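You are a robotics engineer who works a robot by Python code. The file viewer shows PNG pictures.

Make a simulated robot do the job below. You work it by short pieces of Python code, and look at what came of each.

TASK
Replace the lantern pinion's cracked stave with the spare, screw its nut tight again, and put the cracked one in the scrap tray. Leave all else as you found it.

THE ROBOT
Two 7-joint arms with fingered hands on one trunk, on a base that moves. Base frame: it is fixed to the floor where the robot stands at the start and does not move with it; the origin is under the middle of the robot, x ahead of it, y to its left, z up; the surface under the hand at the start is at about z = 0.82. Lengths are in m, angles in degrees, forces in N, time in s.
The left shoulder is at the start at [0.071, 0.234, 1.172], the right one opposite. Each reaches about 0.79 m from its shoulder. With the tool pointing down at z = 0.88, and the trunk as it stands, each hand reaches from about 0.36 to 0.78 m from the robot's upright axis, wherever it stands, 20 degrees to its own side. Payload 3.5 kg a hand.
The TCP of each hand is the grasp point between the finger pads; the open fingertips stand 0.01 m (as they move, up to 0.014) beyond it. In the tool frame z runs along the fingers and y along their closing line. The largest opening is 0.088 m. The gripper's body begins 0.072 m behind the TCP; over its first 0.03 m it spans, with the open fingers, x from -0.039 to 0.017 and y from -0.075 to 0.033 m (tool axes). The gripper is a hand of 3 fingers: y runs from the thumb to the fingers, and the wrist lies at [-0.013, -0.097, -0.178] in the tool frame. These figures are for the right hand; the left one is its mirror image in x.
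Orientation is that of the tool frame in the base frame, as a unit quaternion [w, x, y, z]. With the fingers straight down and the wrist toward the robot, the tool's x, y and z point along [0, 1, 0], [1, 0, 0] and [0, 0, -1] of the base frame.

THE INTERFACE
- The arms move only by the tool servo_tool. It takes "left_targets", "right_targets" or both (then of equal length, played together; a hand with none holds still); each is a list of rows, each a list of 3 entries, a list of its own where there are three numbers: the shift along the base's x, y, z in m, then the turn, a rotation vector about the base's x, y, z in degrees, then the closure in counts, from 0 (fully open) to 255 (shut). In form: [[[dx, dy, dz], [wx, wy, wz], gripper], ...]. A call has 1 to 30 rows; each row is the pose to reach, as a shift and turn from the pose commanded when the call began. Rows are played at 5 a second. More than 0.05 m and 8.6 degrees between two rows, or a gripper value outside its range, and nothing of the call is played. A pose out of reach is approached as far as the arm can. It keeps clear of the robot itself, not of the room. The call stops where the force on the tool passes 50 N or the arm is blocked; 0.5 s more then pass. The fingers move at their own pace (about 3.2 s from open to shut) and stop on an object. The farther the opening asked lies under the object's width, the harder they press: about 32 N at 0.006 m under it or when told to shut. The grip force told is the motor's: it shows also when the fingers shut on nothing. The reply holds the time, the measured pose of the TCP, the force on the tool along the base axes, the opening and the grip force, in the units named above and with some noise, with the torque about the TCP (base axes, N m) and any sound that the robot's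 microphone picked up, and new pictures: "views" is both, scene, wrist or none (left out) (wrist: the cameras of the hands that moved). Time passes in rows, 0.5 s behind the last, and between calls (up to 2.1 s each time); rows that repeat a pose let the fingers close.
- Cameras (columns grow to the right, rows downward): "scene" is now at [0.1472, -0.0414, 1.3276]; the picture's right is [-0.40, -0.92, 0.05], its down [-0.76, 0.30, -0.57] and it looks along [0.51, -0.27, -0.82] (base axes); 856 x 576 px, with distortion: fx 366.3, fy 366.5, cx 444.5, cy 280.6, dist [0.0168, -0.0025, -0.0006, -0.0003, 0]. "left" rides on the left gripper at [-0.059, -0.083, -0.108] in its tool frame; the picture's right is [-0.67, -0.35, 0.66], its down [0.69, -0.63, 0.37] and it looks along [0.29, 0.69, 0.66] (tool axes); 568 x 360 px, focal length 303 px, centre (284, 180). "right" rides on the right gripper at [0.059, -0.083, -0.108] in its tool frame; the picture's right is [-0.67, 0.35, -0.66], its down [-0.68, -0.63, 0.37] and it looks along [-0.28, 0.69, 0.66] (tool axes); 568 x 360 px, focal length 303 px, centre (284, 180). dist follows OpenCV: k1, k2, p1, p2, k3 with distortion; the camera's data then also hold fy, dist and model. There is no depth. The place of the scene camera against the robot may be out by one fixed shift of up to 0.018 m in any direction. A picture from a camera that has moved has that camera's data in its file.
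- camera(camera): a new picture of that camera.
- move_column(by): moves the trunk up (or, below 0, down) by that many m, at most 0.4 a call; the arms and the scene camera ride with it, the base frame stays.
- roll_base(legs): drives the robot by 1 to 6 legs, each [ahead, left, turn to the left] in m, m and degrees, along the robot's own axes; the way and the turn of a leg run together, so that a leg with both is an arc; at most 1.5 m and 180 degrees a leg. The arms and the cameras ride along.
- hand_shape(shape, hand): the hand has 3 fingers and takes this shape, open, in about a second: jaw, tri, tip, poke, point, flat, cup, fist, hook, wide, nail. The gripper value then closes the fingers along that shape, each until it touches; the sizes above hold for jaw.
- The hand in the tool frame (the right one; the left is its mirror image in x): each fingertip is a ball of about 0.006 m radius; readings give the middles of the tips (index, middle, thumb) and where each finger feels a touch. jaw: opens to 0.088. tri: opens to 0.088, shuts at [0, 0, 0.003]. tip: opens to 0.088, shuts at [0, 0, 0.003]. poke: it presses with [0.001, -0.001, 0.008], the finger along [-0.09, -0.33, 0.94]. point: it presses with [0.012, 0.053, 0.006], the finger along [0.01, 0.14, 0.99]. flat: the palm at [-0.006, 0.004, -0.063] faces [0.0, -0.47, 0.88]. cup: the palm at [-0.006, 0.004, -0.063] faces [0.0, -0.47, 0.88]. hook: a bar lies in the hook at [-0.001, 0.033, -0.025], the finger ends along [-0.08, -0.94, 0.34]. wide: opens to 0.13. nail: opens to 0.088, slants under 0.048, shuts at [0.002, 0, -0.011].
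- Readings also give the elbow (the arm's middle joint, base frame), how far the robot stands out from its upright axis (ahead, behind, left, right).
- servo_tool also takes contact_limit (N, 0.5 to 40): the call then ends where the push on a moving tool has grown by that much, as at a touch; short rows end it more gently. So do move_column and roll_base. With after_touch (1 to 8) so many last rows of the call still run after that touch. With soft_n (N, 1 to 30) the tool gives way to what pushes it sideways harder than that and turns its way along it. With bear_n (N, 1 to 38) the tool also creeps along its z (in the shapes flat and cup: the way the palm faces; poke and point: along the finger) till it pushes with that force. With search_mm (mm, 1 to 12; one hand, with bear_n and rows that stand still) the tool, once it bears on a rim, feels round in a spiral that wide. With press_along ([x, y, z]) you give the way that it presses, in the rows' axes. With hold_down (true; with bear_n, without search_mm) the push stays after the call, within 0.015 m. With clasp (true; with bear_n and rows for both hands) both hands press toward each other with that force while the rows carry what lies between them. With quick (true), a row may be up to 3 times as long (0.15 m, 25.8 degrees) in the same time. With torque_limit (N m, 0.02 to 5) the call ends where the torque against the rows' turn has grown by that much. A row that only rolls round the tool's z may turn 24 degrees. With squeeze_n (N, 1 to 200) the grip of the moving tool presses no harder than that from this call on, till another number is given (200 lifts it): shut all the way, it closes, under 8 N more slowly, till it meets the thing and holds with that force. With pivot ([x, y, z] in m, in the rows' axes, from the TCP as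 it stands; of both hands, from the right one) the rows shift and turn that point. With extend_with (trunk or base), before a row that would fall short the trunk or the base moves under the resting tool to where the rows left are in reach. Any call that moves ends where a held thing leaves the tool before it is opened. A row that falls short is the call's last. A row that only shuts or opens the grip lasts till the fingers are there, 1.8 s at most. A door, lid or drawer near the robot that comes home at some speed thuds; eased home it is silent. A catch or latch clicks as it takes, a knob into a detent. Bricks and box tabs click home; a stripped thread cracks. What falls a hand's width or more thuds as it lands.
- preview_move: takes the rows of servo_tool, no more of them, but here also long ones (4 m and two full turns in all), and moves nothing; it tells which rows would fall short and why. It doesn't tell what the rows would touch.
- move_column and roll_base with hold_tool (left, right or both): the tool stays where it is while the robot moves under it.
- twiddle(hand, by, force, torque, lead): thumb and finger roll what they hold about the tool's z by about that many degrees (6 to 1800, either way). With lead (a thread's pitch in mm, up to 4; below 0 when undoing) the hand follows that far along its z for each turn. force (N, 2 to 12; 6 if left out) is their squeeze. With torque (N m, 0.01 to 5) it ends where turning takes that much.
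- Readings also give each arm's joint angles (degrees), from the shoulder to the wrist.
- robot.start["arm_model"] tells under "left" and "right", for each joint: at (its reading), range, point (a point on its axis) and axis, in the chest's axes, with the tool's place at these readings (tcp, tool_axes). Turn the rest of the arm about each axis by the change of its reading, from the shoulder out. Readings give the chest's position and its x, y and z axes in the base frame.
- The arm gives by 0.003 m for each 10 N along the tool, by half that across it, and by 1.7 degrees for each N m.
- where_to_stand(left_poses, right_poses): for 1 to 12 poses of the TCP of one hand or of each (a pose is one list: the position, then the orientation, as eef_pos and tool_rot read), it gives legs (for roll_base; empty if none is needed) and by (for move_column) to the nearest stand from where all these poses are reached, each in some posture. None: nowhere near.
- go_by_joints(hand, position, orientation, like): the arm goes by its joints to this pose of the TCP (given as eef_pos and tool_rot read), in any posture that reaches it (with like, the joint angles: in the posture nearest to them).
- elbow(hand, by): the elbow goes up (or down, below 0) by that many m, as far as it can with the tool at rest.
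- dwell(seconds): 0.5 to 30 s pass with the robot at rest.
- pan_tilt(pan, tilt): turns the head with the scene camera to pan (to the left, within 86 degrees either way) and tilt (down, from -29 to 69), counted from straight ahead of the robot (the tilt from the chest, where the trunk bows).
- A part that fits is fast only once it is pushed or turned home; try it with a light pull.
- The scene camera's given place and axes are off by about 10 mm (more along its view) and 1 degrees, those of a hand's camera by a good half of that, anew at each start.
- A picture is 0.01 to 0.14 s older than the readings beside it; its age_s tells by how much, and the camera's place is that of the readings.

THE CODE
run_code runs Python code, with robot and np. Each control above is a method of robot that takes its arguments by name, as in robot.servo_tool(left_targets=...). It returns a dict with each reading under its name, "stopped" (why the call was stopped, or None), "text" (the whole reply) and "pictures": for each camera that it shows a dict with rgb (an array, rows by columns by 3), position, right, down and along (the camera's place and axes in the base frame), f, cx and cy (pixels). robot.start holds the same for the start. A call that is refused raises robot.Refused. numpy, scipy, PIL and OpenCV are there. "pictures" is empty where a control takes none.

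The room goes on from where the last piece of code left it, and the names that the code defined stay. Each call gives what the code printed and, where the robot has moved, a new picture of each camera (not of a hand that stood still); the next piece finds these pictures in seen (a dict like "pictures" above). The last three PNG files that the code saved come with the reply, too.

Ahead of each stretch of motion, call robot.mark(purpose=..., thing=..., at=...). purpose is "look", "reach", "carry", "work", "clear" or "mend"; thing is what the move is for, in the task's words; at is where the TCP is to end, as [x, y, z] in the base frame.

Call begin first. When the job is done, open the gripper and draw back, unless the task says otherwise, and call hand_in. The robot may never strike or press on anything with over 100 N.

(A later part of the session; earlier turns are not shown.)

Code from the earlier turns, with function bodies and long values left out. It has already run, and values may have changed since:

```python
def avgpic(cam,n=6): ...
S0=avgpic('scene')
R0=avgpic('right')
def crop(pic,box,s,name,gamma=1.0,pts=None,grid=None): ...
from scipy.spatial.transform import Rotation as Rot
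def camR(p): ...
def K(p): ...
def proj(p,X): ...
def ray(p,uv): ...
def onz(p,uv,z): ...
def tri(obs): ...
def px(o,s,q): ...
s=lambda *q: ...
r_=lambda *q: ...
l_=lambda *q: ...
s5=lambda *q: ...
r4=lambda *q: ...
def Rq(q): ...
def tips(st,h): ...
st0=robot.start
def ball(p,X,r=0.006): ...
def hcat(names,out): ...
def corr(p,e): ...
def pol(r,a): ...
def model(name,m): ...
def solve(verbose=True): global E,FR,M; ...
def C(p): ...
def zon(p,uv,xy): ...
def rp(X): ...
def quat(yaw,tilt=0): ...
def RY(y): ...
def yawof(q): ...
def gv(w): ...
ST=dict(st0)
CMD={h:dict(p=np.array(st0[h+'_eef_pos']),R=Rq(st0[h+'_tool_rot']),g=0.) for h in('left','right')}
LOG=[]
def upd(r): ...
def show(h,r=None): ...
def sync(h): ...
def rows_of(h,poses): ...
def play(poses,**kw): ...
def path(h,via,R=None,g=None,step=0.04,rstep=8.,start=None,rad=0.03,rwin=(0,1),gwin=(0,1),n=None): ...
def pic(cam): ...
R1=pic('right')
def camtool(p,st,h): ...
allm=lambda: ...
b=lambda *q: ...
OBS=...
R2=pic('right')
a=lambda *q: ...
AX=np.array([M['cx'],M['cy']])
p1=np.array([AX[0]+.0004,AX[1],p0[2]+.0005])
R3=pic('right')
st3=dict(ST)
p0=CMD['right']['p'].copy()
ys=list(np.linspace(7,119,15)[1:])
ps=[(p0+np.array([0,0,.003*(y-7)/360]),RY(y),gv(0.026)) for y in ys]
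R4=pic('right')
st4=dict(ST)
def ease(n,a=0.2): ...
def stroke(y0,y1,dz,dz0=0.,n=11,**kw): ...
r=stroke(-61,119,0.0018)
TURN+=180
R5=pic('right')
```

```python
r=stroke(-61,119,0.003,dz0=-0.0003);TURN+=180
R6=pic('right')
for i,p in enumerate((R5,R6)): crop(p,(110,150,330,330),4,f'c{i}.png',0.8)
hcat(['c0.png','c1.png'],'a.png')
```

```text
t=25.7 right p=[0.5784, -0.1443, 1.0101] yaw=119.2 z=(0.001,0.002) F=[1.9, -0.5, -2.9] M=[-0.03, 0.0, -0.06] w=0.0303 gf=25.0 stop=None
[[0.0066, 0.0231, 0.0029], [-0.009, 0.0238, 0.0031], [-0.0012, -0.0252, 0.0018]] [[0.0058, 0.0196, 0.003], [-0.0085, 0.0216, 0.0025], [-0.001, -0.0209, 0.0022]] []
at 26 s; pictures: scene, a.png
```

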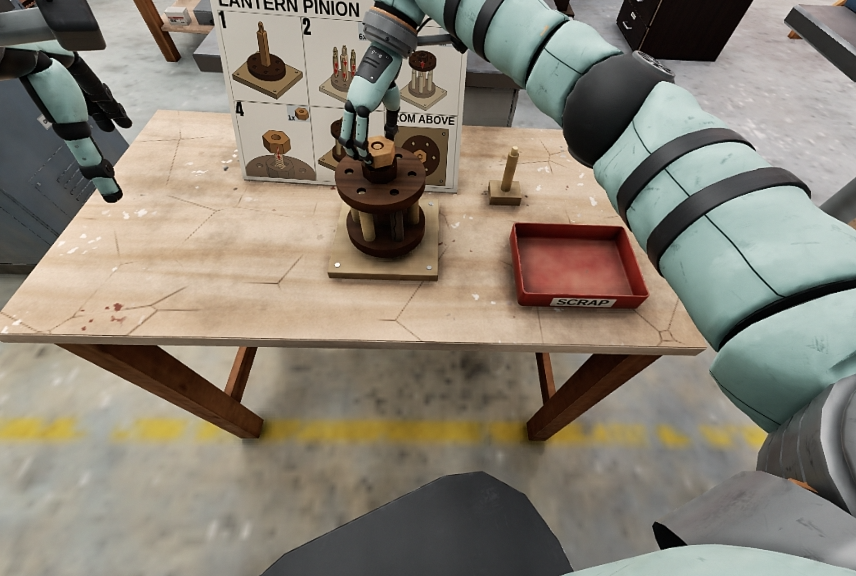

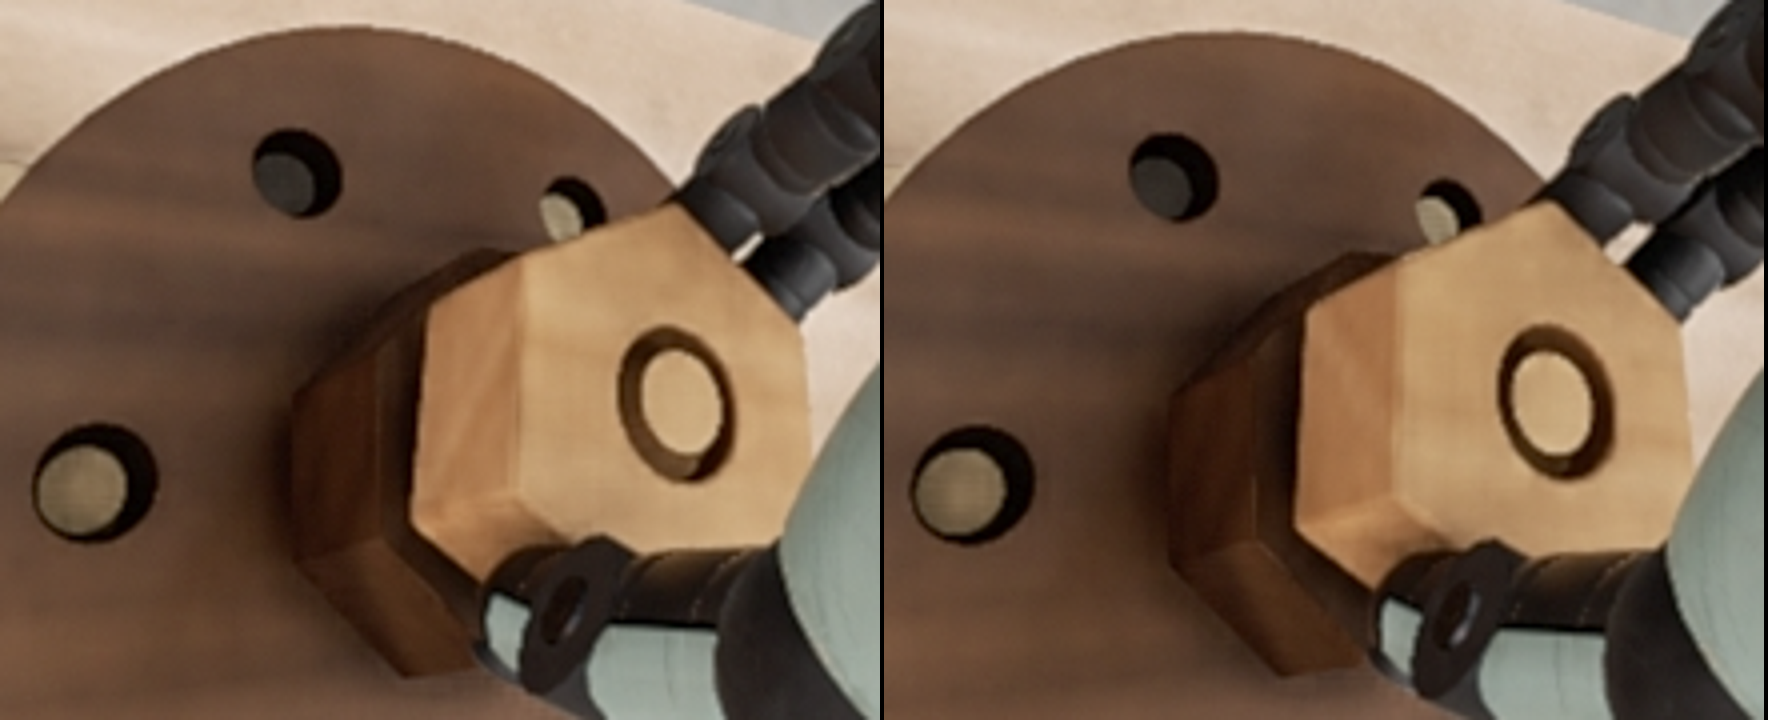

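```python
PP=[R6]
for i in range(2):
    r=stroke(-61,119,0.0033,dz0=-0.0018);TURN+=180;PP.append(pic('right'))
    if r['stopped'] or r['right_force'][2]>-1.8: break
print(TURN,CMD['right']['p'])
for i,p in enumerate(PP): crop(p,(170,180,330,330),4,f'c{i}.png',0.8)
hcat([f'c{i}.png' for i in range(len(PP))],'a.png')
```

```text
t=32.9 right p=[0.5788, -0.1441, 1.0105] yaw=119.3 z=(-0.001,0.004) F=[2.0, 0.2, -2.9] M=[-0.09, -0.08, -0.02] w=0.0304 gf=25.7 stop=None
[[0.0046, 0.0239, 0.003], [-0.009, 0.0238, 0.0031], [0.0001, -0.0251, 0.0015]] [[0.0049, 0.0213, 0.0025], [-0.0087, 0.02, 0.0027], [-0.0002, -0.0218, 0.0023]] []
t=40.5 right p=[0.5797, -0.1454, 1.0118] yaw=119.0 z=(0.003,0.011) F=[2.6, -2.4, -1.8] M=[-0.06, -0.08, -0.07] w=0.031 gf=25.9 stop=None
[[0.0059, 0.0244, 0.0029], [-0.0102, 0.0245, 0.0032], [0.0003, -0.0254, 0.002]] [[0.0059, 0.0211, 0.003], [-0.01, 0.0197, 0.0032], [0.0006, -0.0212, 0.0023]] []
892 [ 0.5794 -0.1454  1.0128]
at 40 s; pictures: scene, a.png
```

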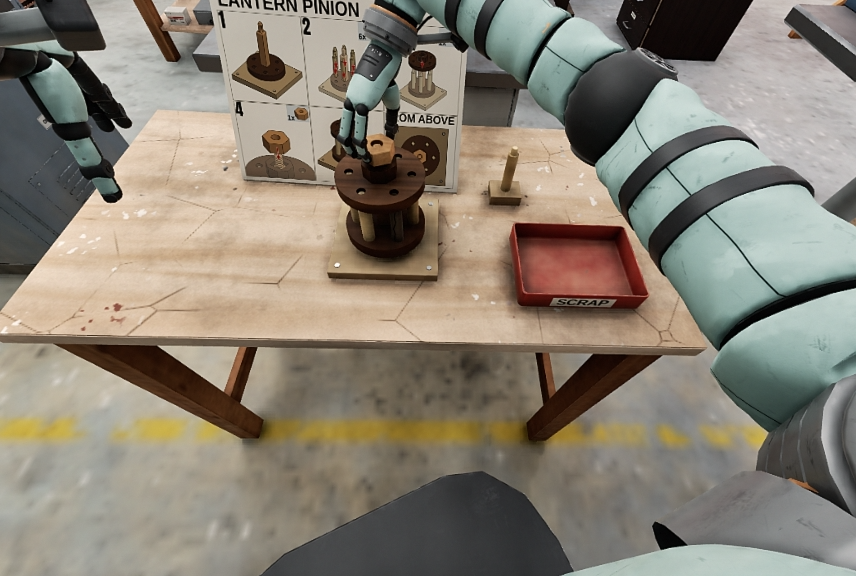

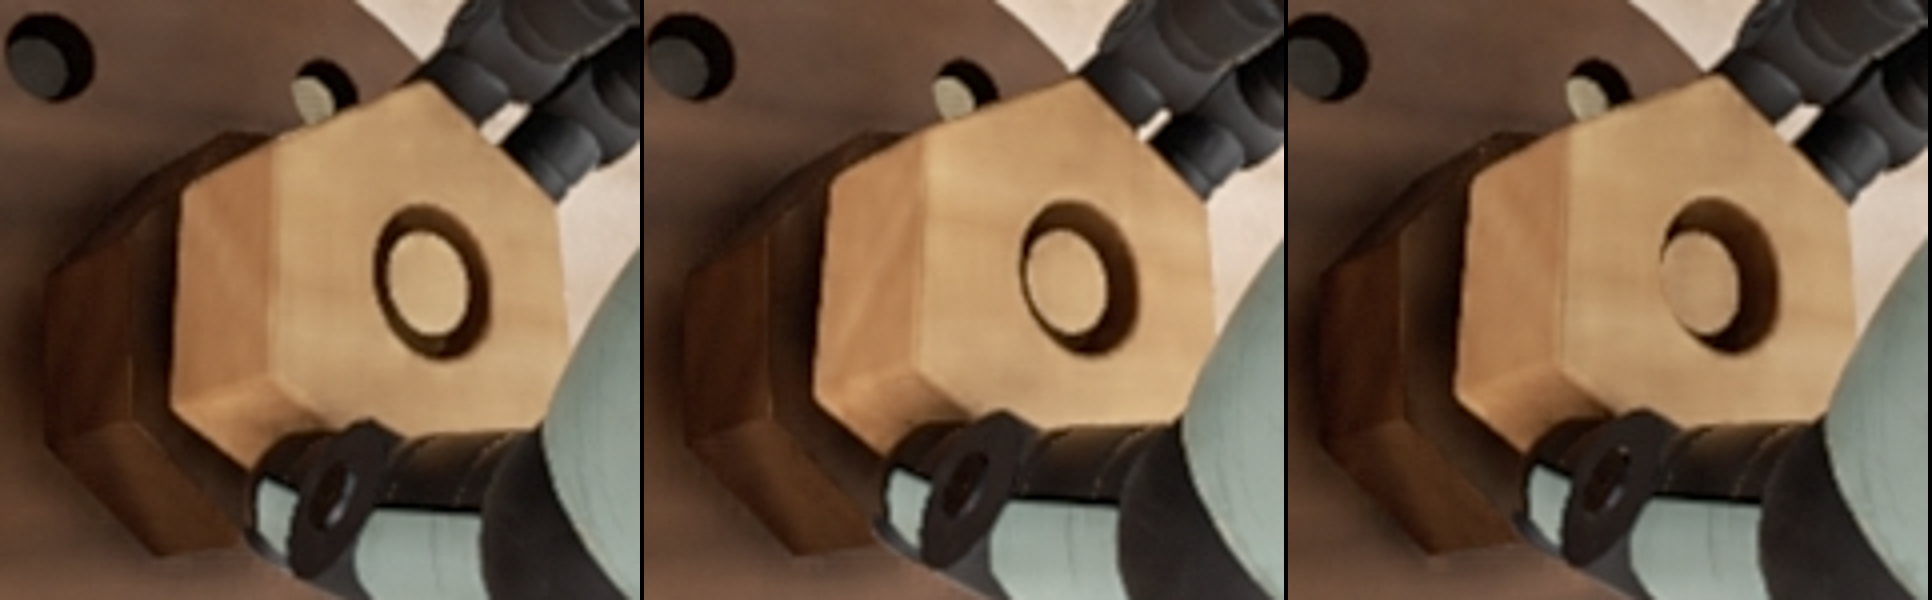

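```python
for l in LOG[-5:]: print(l['right_joint angles'],l['chest position'],l['chest axes'][2],l['robot x, y, heading'])
CT={'right':(np.array([.0595,-.083,-.108]),np.mean([camtool(R0,st0,'right')[1],camtool(R3,st3,'right')[1],camtool(R4,st4,'right')[1]],0))}
def tcp_from(p):
    t,A=CT[p['cam']];R=Rot.from_matrix(camR(p).T@A);y=R.apply([0,1,0])
    return p['position']-R.apply(t),round(np.degrees(np.arctan2(y[1],y[0])),2),R.apply([0,0,1])
for p in [R1,R2,R3,R4,R5]+PP: print(*tcp_from(p))
```

```text
[84.6, 35.7, -48.8, 45.6, 153.4, -127.0, -43.4] [0.0127, -0.0008, 1.1589] [0.1309, -0.0006, 0.9914] [-0.0004, 0.0002, -0.1]
[84.9, 36.5, -49.7, 46.5, 154.0, -126.0, -44.1] [0.0127, -0.0006, 1.159] [0.1317, -0.0003, 0.9913] [-0.0004, 0.0002, -0.1]
[85.4, 36.7, -50.7, 46.1, 154.7, -125.9, -44.2] [0.0126, -0.0002, 1.159] [0.1317, 0.0, 0.9913] [-0.0004, 0.0002, -0.1]
[85.8, 36.5, -51.3, 45.6, 155.3, -126.0, -44.4] [0.013, -0.0007, 1.1591] [0.1319, -0.0004, 0.9913] [-0.0004, 0.0002, -0.1]
[85.8, 37.1, -51.6, 46.5, 155.2, -124.8, -44.8] [0.013, -0.0008, 1.159] [0.132, -0.0005, 0.9912] [-0.0004, 0.0002, -0.1]
[ 0.5742 -0.1447  1.0464] -53.22 [-0.0006 -0.0041 -1.    ]
[ 0.5801 -0.1448  1.0052] -53.15 [-0.0001 -0.003  -1.    ]
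[ 0.5792 -0.1446  1.0057] 6.88 [ 0.0027 -0.0042 -1.    ]
[ 0.5793 -0.1438  1.0068] 119.33 [-0.004 -0.001 -1.   ]
[ 0.5798 -0.1432  1.0078] 119.37 [ 0.0025  0.0048 -1.    ]
[ 0.5791 -0.1449  1.01  ] 119.3 [ 0.0005  0.0003 -1.    ]
[ 0.5796 -0.1442  1.0108] 119.46 [-0.003   0.0033 -1.    ]
[ 0.5805 -0.1443  1.0116] 118.96 [ 0.0036  0.0093 -1.    ]
at 40 s; pictures: none, as the robot has not moved
```

```python
PP=PP[-1:]
for i in range(2):
    r=stroke(-61,119,0.0036,dz0=-0.0019);TURN+=180;PP.append(pic('right'))
    if r['stopped'] or r['right_force'][2]>-1.8: break
print(TURN,CMD['right']['p'])
for i,p in enumerate(PP): crop(p,(170,180,330,330),4,f'c{i}.png',0.8)
hcat([f'c{i}.png' for i in range(len(PP))],'a.png')
```

```text
t=48.3 right p=[0.5792, -0.1452, 1.0137] yaw=119.1 z=(-0.001,0.004) F=[-0.2, 0.7, -4.5] M=[0.05, -0.02, -0.05] w=0.0301 gf=21.2 stop=None
[[0.006, 0.023, 0.0034], [-0.0089, 0.0232, 0.0046], [-0.0006, -0.0254, 0.0033]] [[0.0058, 0.0202, 0.0027], [-0.0089, 0.0196, 0.0042], [0.0001, -0.0226, 0.0029]] []
t=56.2 right p=[0.5797, -0.1449, 1.0158] yaw=119.3 z=(-0.002,0.001) F=[1.2, -1.0, -3.4] M=[-0.03, -0.04, 0.0] w=0.0309 gf=26.4 stop=None
[[0.0038, 0.0232, 0.0035], [-0.0103, 0.0236, 0.0028], [0.0001, -0.0255, 0.0015]] [[0.0036, 0.0211, 0.0027], [-0.0103, 0.0202, 0.0024], [0.0002, -0.021, 0.0026]] []
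1252 [ 0.5794 -0.1454  1.0162]
at 56 s; pictures: scene, right, a.png
```

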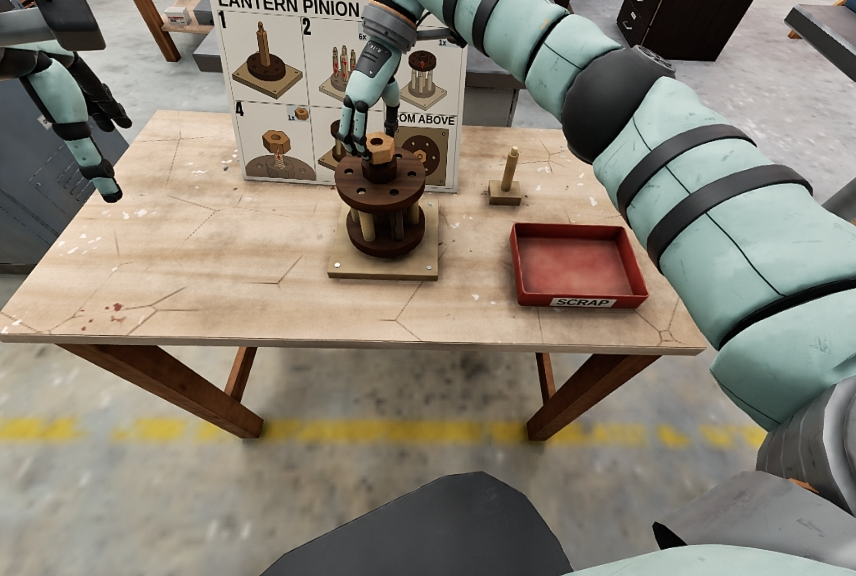

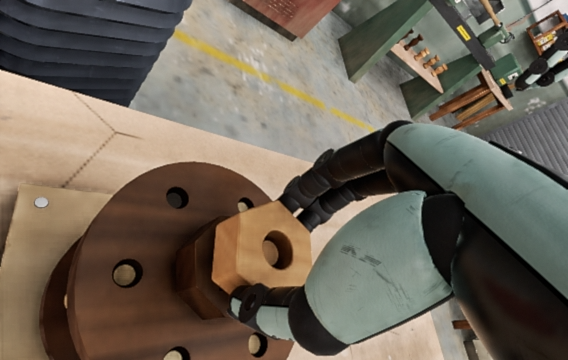

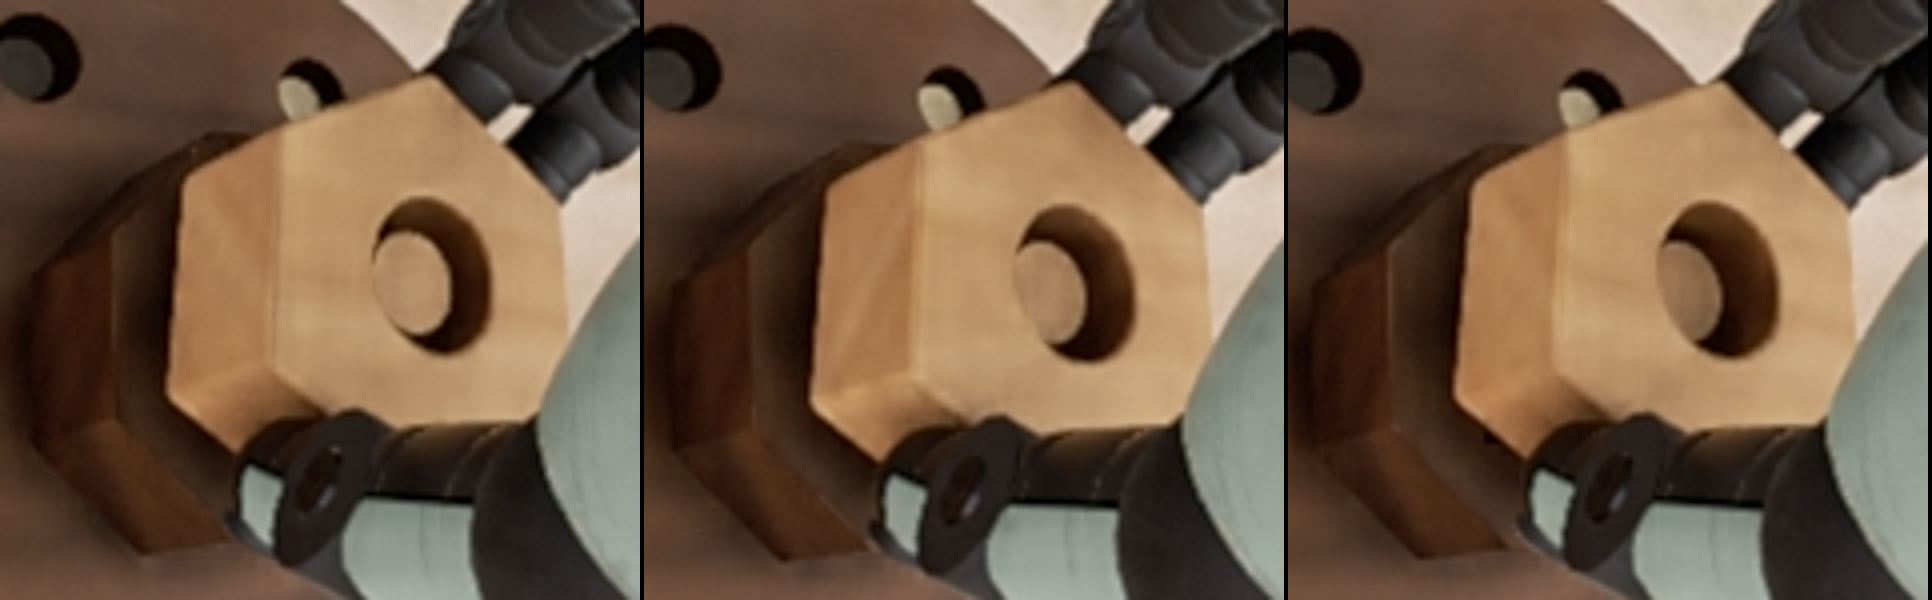

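```python
PP=PP[-1:]
for i in range(3):
    r=stroke(-61,119,0.0036,dz0=-0.0021);TURN+=180;PP.append(pic('right'))
    if r['stopped'] or r['right_force'][2]>-2.2: break
print(TURN,CMD['right']['p'])
PP=PP[-3:]
for i,p in enumerate(PP): crop(p,(170,180,330,330),4,f'c{i}.png',0.8)
hcat([f'c{i}.png' for i in range(len(PP))],'a.png')
```

```text
t=64.4 right p=[0.581, -0.145, 1.0178] yaw=119.4 z=(0.001,0.004) F=[0.6, -0.7, -5.8] M=[-0.01, -0.02, -0.03] w=0.0305 gf=25.8 stop=None
[[0.0064, 0.0239, 0.0028], [-0.0104, 0.0234, 0.0036], [-0.0001, -0.0244, 0.002]] [[0.0055, 0.0212, 0.0036], [-0.0104, 0.0207, 0.0037], [-0.0003, -0.0209, 0.0023]] []
t=73.2 right p=[0.5798, -0.1443, 1.0208] yaw=119.0 z=(0.001,0.002) F=[2.1, 0.1, 0.0] M=[-0.01, -0.04, 0.02] w=0.0307 gf=24.5 stop=None
[[0.0053, 0.0235, 0.0028], [-0.0099, 0.0232, 0.0033], [0.0, -0.0251, 0.0022]] [[0.0044, 0.0201, 0.0027], [-0.0093, 0.0198, 0.0026], [0.0, -0.0221, 0.0027]] []
1612 [ 0.5794 -0.1454  1.0192]
at 73 s; pictures: scene, right, a.png
```

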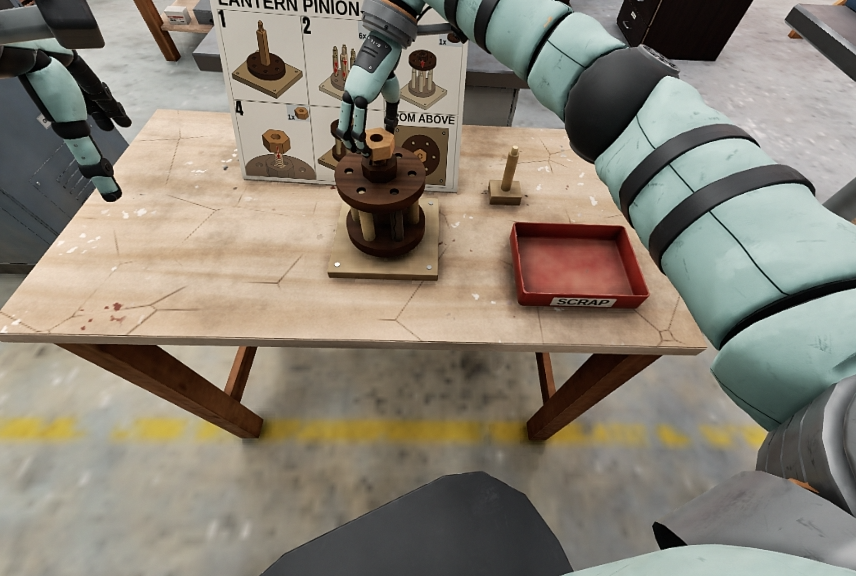

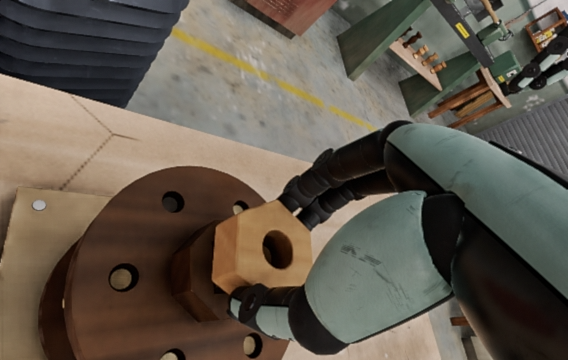

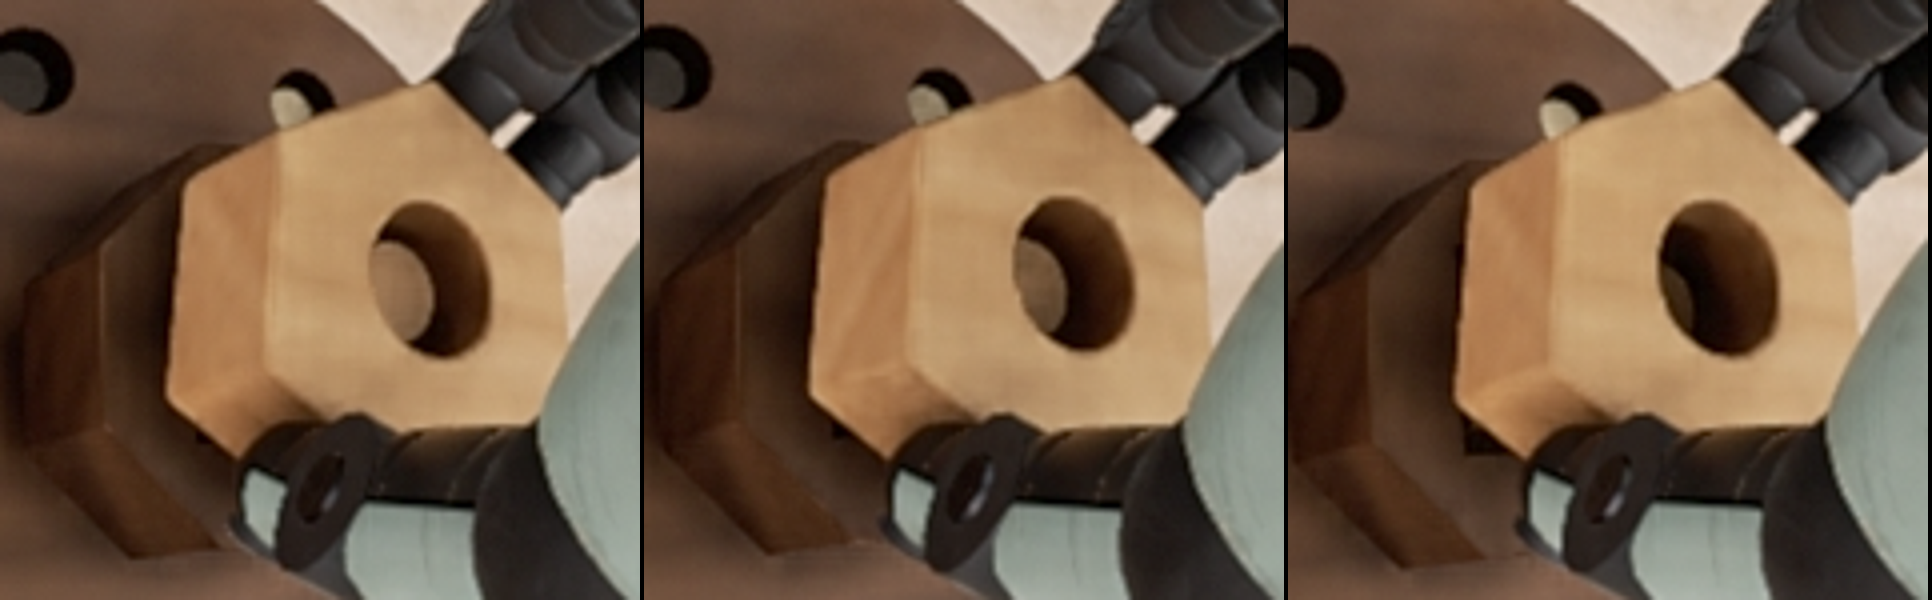

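```python
NUT_OFF=dict(CMD['right']);RN_off=PP[-1]
NP=np.array([.495,-.275,.835])
robot.mark(purpose='carry',thing='nut',at=list(NP))
p=CMD['right']['p'].copy()
r=play({'right':[(p+[0,0,z],RY(119),gv(.026)) for z in(.004,.009,.014)]},contact_limit=6)
if not r['stopped']:
    ps=path('right',[p+[0,0,.03],[NP[0],NP[1],1.03],[NP[0],NP[1],.848]],RY(59),rad=0.05,rwin=(0.05,0.8))
    print(robot.preview_move(right_targets=rows_of('right',ps))['text'])
    r=play({'right':ps})
```

```text
t=74.2 right p=[0.5776, -0.1442, 1.036] yaw=119.0 z=(0.001,0.004) F=[-0.4, 0.0, 0.5] M=[0.0, 0.02, -0.02] w=0.0307 gf=25.5 stop=None
every row is in reach
right fingertips at the last pose, as now bent (base frame): [[0.501, -0.251, 0.846], [0.515, -0.258, 0.846], [0.481, -0.295, 0.846]]
t=78.0 right p=[0.4956, -0.2733, 0.8488] yaw=58.9 z=(0.001,0.002) F=[0.4, 0.0, -0.1] M=[0.0, 0.01, 0.01] w=0.0307 gf=24.7 stop=None
at 78 s; pictures: scene, right
```

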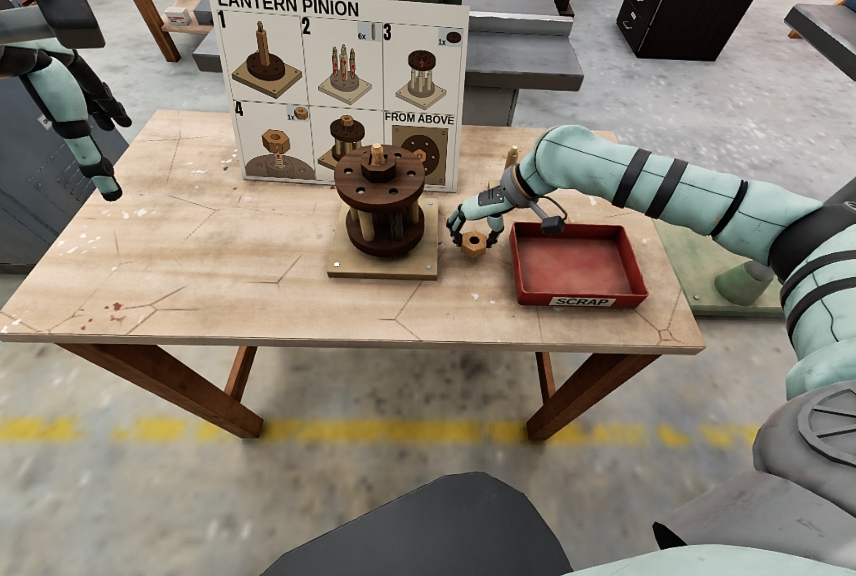

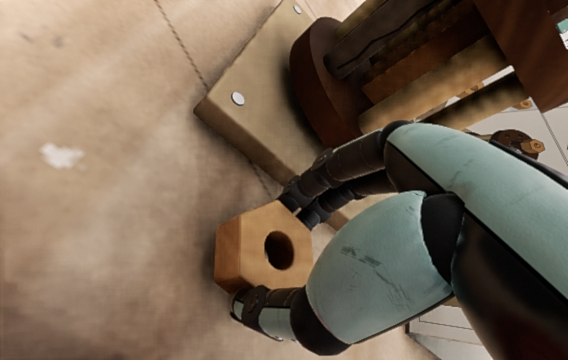

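```python
R7=pic('right');S7=pic('scene');st7=dict(ST)
p=CMD['right']['p'].copy()
r=play({'right':[(p-[0,0,z],RY(59),gv(.026)) for z in(.004,.008,.010,.012,.0135,.015,.0165,.018,.0195,.021)]},contact_limit=3)
print(r['text'][:300])
crop(S7,(330,130,430,220),9,'a.png',0.7)
```

```text
t=80.1 right p=[0.4952, -0.2724, 0.8347] yaw=58.9 z=(-0.001,0.002) F=[0.5, 0.0, 0.3] M=[0.01, 0.01, 0.0] w=0.0307 gf=24.6 stop=stopped in row 8 (right hand): the force on the tool changed by as much as was asked; the commanded pose now lies on the row's line, as far along as the tool got
clock: 80.1
left_eef_pos: [0.5022, 0.0981, 1.1161]
left_tool_rot: [-0.002, 0.706, 0.708, 0.0]
left_force: [0.3, -0.3, 0.2]
left_moment: [-0.02, -0.03, -0.02]
left_grip_width: 0.0879
left_grip_force: 0.0
left_shape: jaw
left_fingertips: [[-0.0057, 0.0491, 0.0019], [0.0091, 0.0501, 0.0027], [0.0002, -
at 80 s; pictures: scene, right, a.png
```

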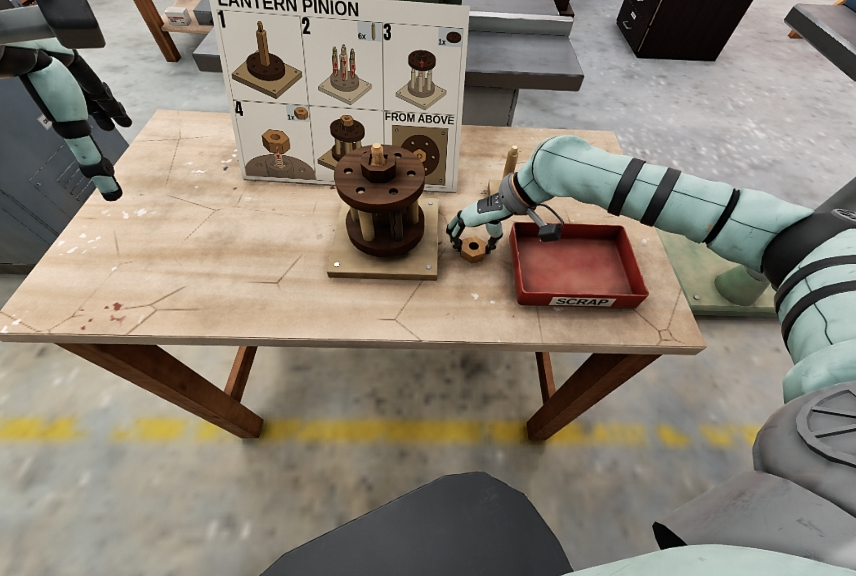

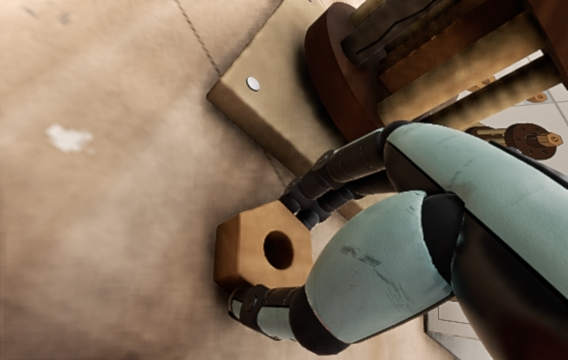

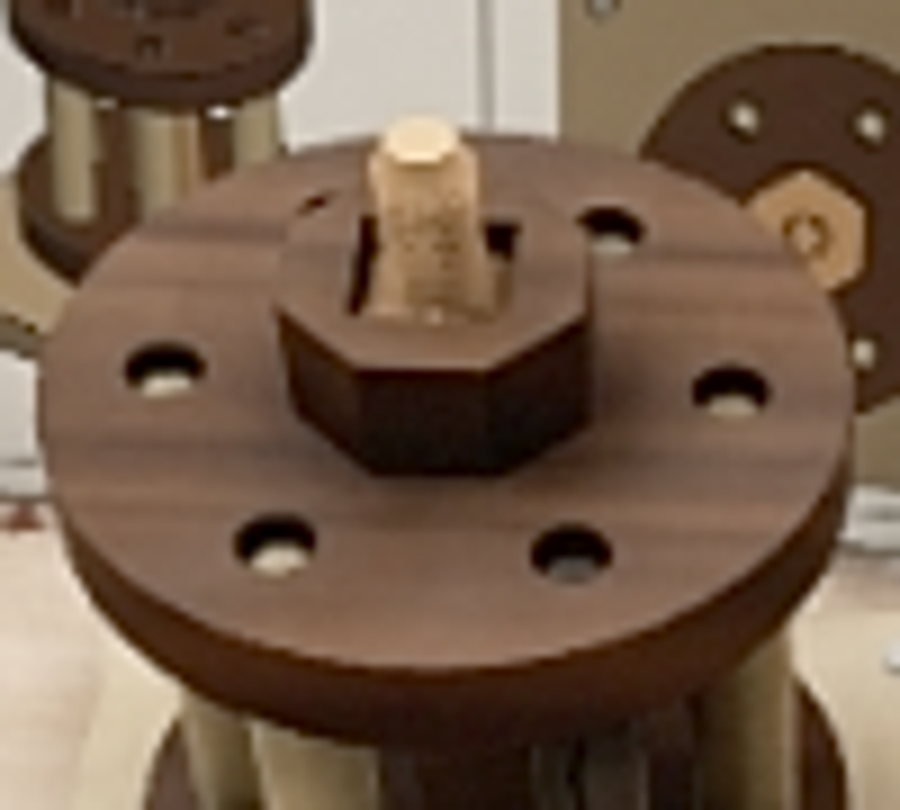

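```python
R8=pic('right');st8=dict(ST)
CMD['right']['p']=np.array([.4953,-.2732,.8345]);CMD['right']['R']=RY(59)
NUT_TAB=CMD['right']['p'].copy()
WAIT=np.array([.485,-.30,1.01])
robot.mark(purpose='clear',thing='nut',at=list(WAIT))
s0=(NUT_TAB,RY(59),gv(.058))
ps=[s0]+path('right',[NUT_TAB+[0,0,.06],WAIT],RY(70),gv(.044),start=s0,rwin=(.3,1),gwin=(.4,1))
r=play({'right':ps})
AX=np.array([.5795,-.1447])
robot.mark(purpose='reach',thing='top disc of the lantern pinion',at=[*AX,.985])
CMD['left']['p']=np.mean([l['left_eef_pos'] for l in LOG],0);CMD['left']['R']=Rot.concatenate([Rq(l['left_tool_rot']) for l in LOG]).mean()
print(CMD['left']['p'],np.std([l['left_eef_pos'] for l in LOG],0))
ps=path('left',[[.575,-.125,1.075],[*AX,1.035]],RY(-68.4),gv(.066))
print(robot.preview_move(left_targets=rows_of('left',ps))['text'])
r=play({'left':ps})
L1=pic('left');R9=pic('right');S9=pic('scene');st9=dict(ST)
hm=lambda:np.array([model(('H',i),M) for i in range(6)]+[model(('S',i),M) for i in range(4)])
crop(L1,(238,150,568,360),4,'a.png',0.7,proj(C(L1),hm()))
print(proj(C(L1),hm()))
```

```text
t=83.1 right p=[0.4834, -0.2995, 1.0104] yaw=69.9 z=(-0.003,-0.004) F=[-0.1, 0.1, 0.1] M=[0.02, -0.02, -0.01] w=0.0437 gf=0.1 stop=None
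[0.5015 0.0986 1.1162] [0.0007 0.0005 0.0006]
every row is in reach
left fingertips at the last pose, as now bent (base frame): [[0.591, -0.191, 1.035], [0.604, -0.187, 1.034], [0.559, -0.097, 1.036]]
t=85.8 left p=[0.5801, -0.145, 1.0357] yaw=-68.2 z=(-0.004,0.001) F=[0.2, -0.7, 0.0] M=[-0.01, -0.03, 0.0] w=0.0697 gf=5.6 stop=None
[[447.0008 229.3283]
 [384.5893 190.9281]
 [329.2234 220.7935]
 [316.8798 284.9571]
 [363.2129 339.7428]
 [440.0331 317.1296]
 [548.6509 210.0725]
 [375.5334 205.5054]
 [354.1412 347.6251]
 [552.3292 426.907 ]]
at 86 s; pictures: scene, right, left, a.png
```

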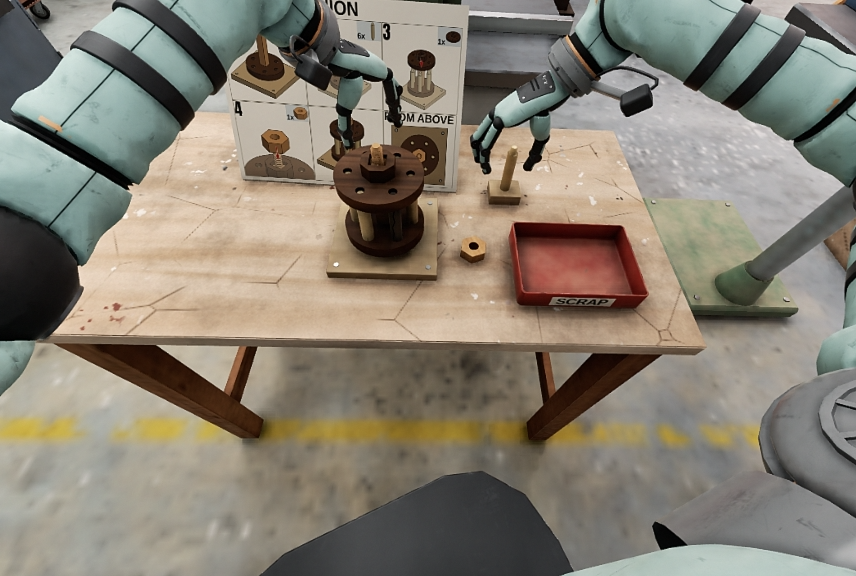

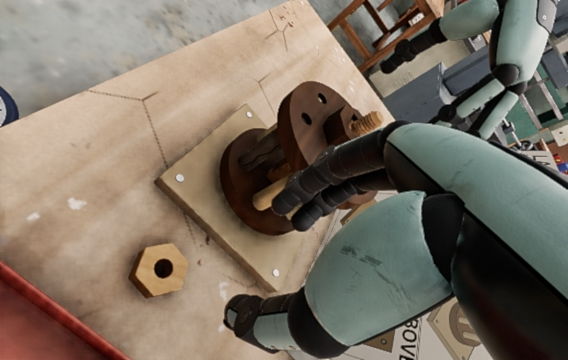

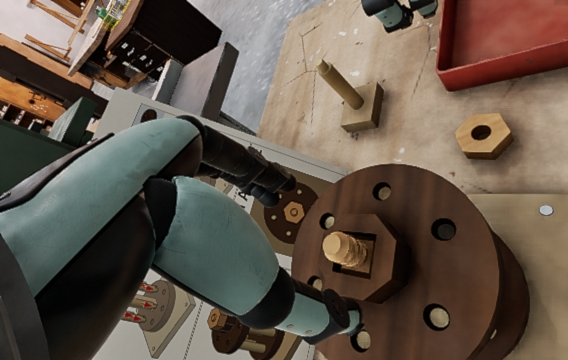

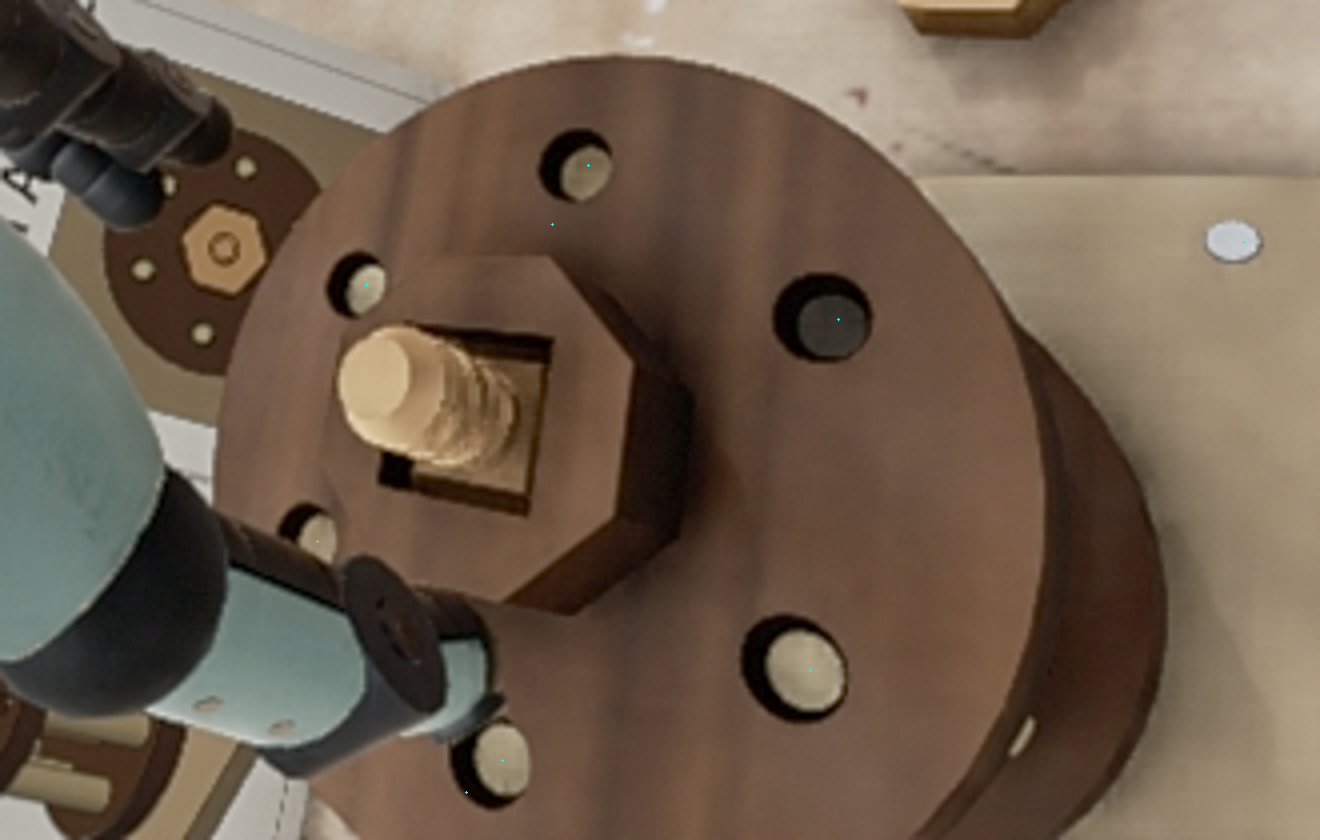

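```python
print(ST['left_fingertips'],ST.get('left_touch'),ST['left_joint angles'])
crop(L1,(300,45,400,145),8,'c0.png',0.7);crop(S0,(475,135,545,215),10,'c1.png',0.7);hcat(['c0.png','c1.png'],'a.png')
crop(R0,(190,180,280,260),10,'b.png',0.7)
crop(R9,(140,70,400,300),5,'c.png',0.6,proj(C(R9),hm()))
```

```text
[[-0.0038, 0.0396, 0.0052], [0.009, 0.0395, 0.0039], [-0.0002, -0.0392, 0.0018]] None [92.0, 6.0, -39.7, 47.3, 94.9, -86.2, 7.8]
at 86 s; pictures: a.png, b.png, c.png
```

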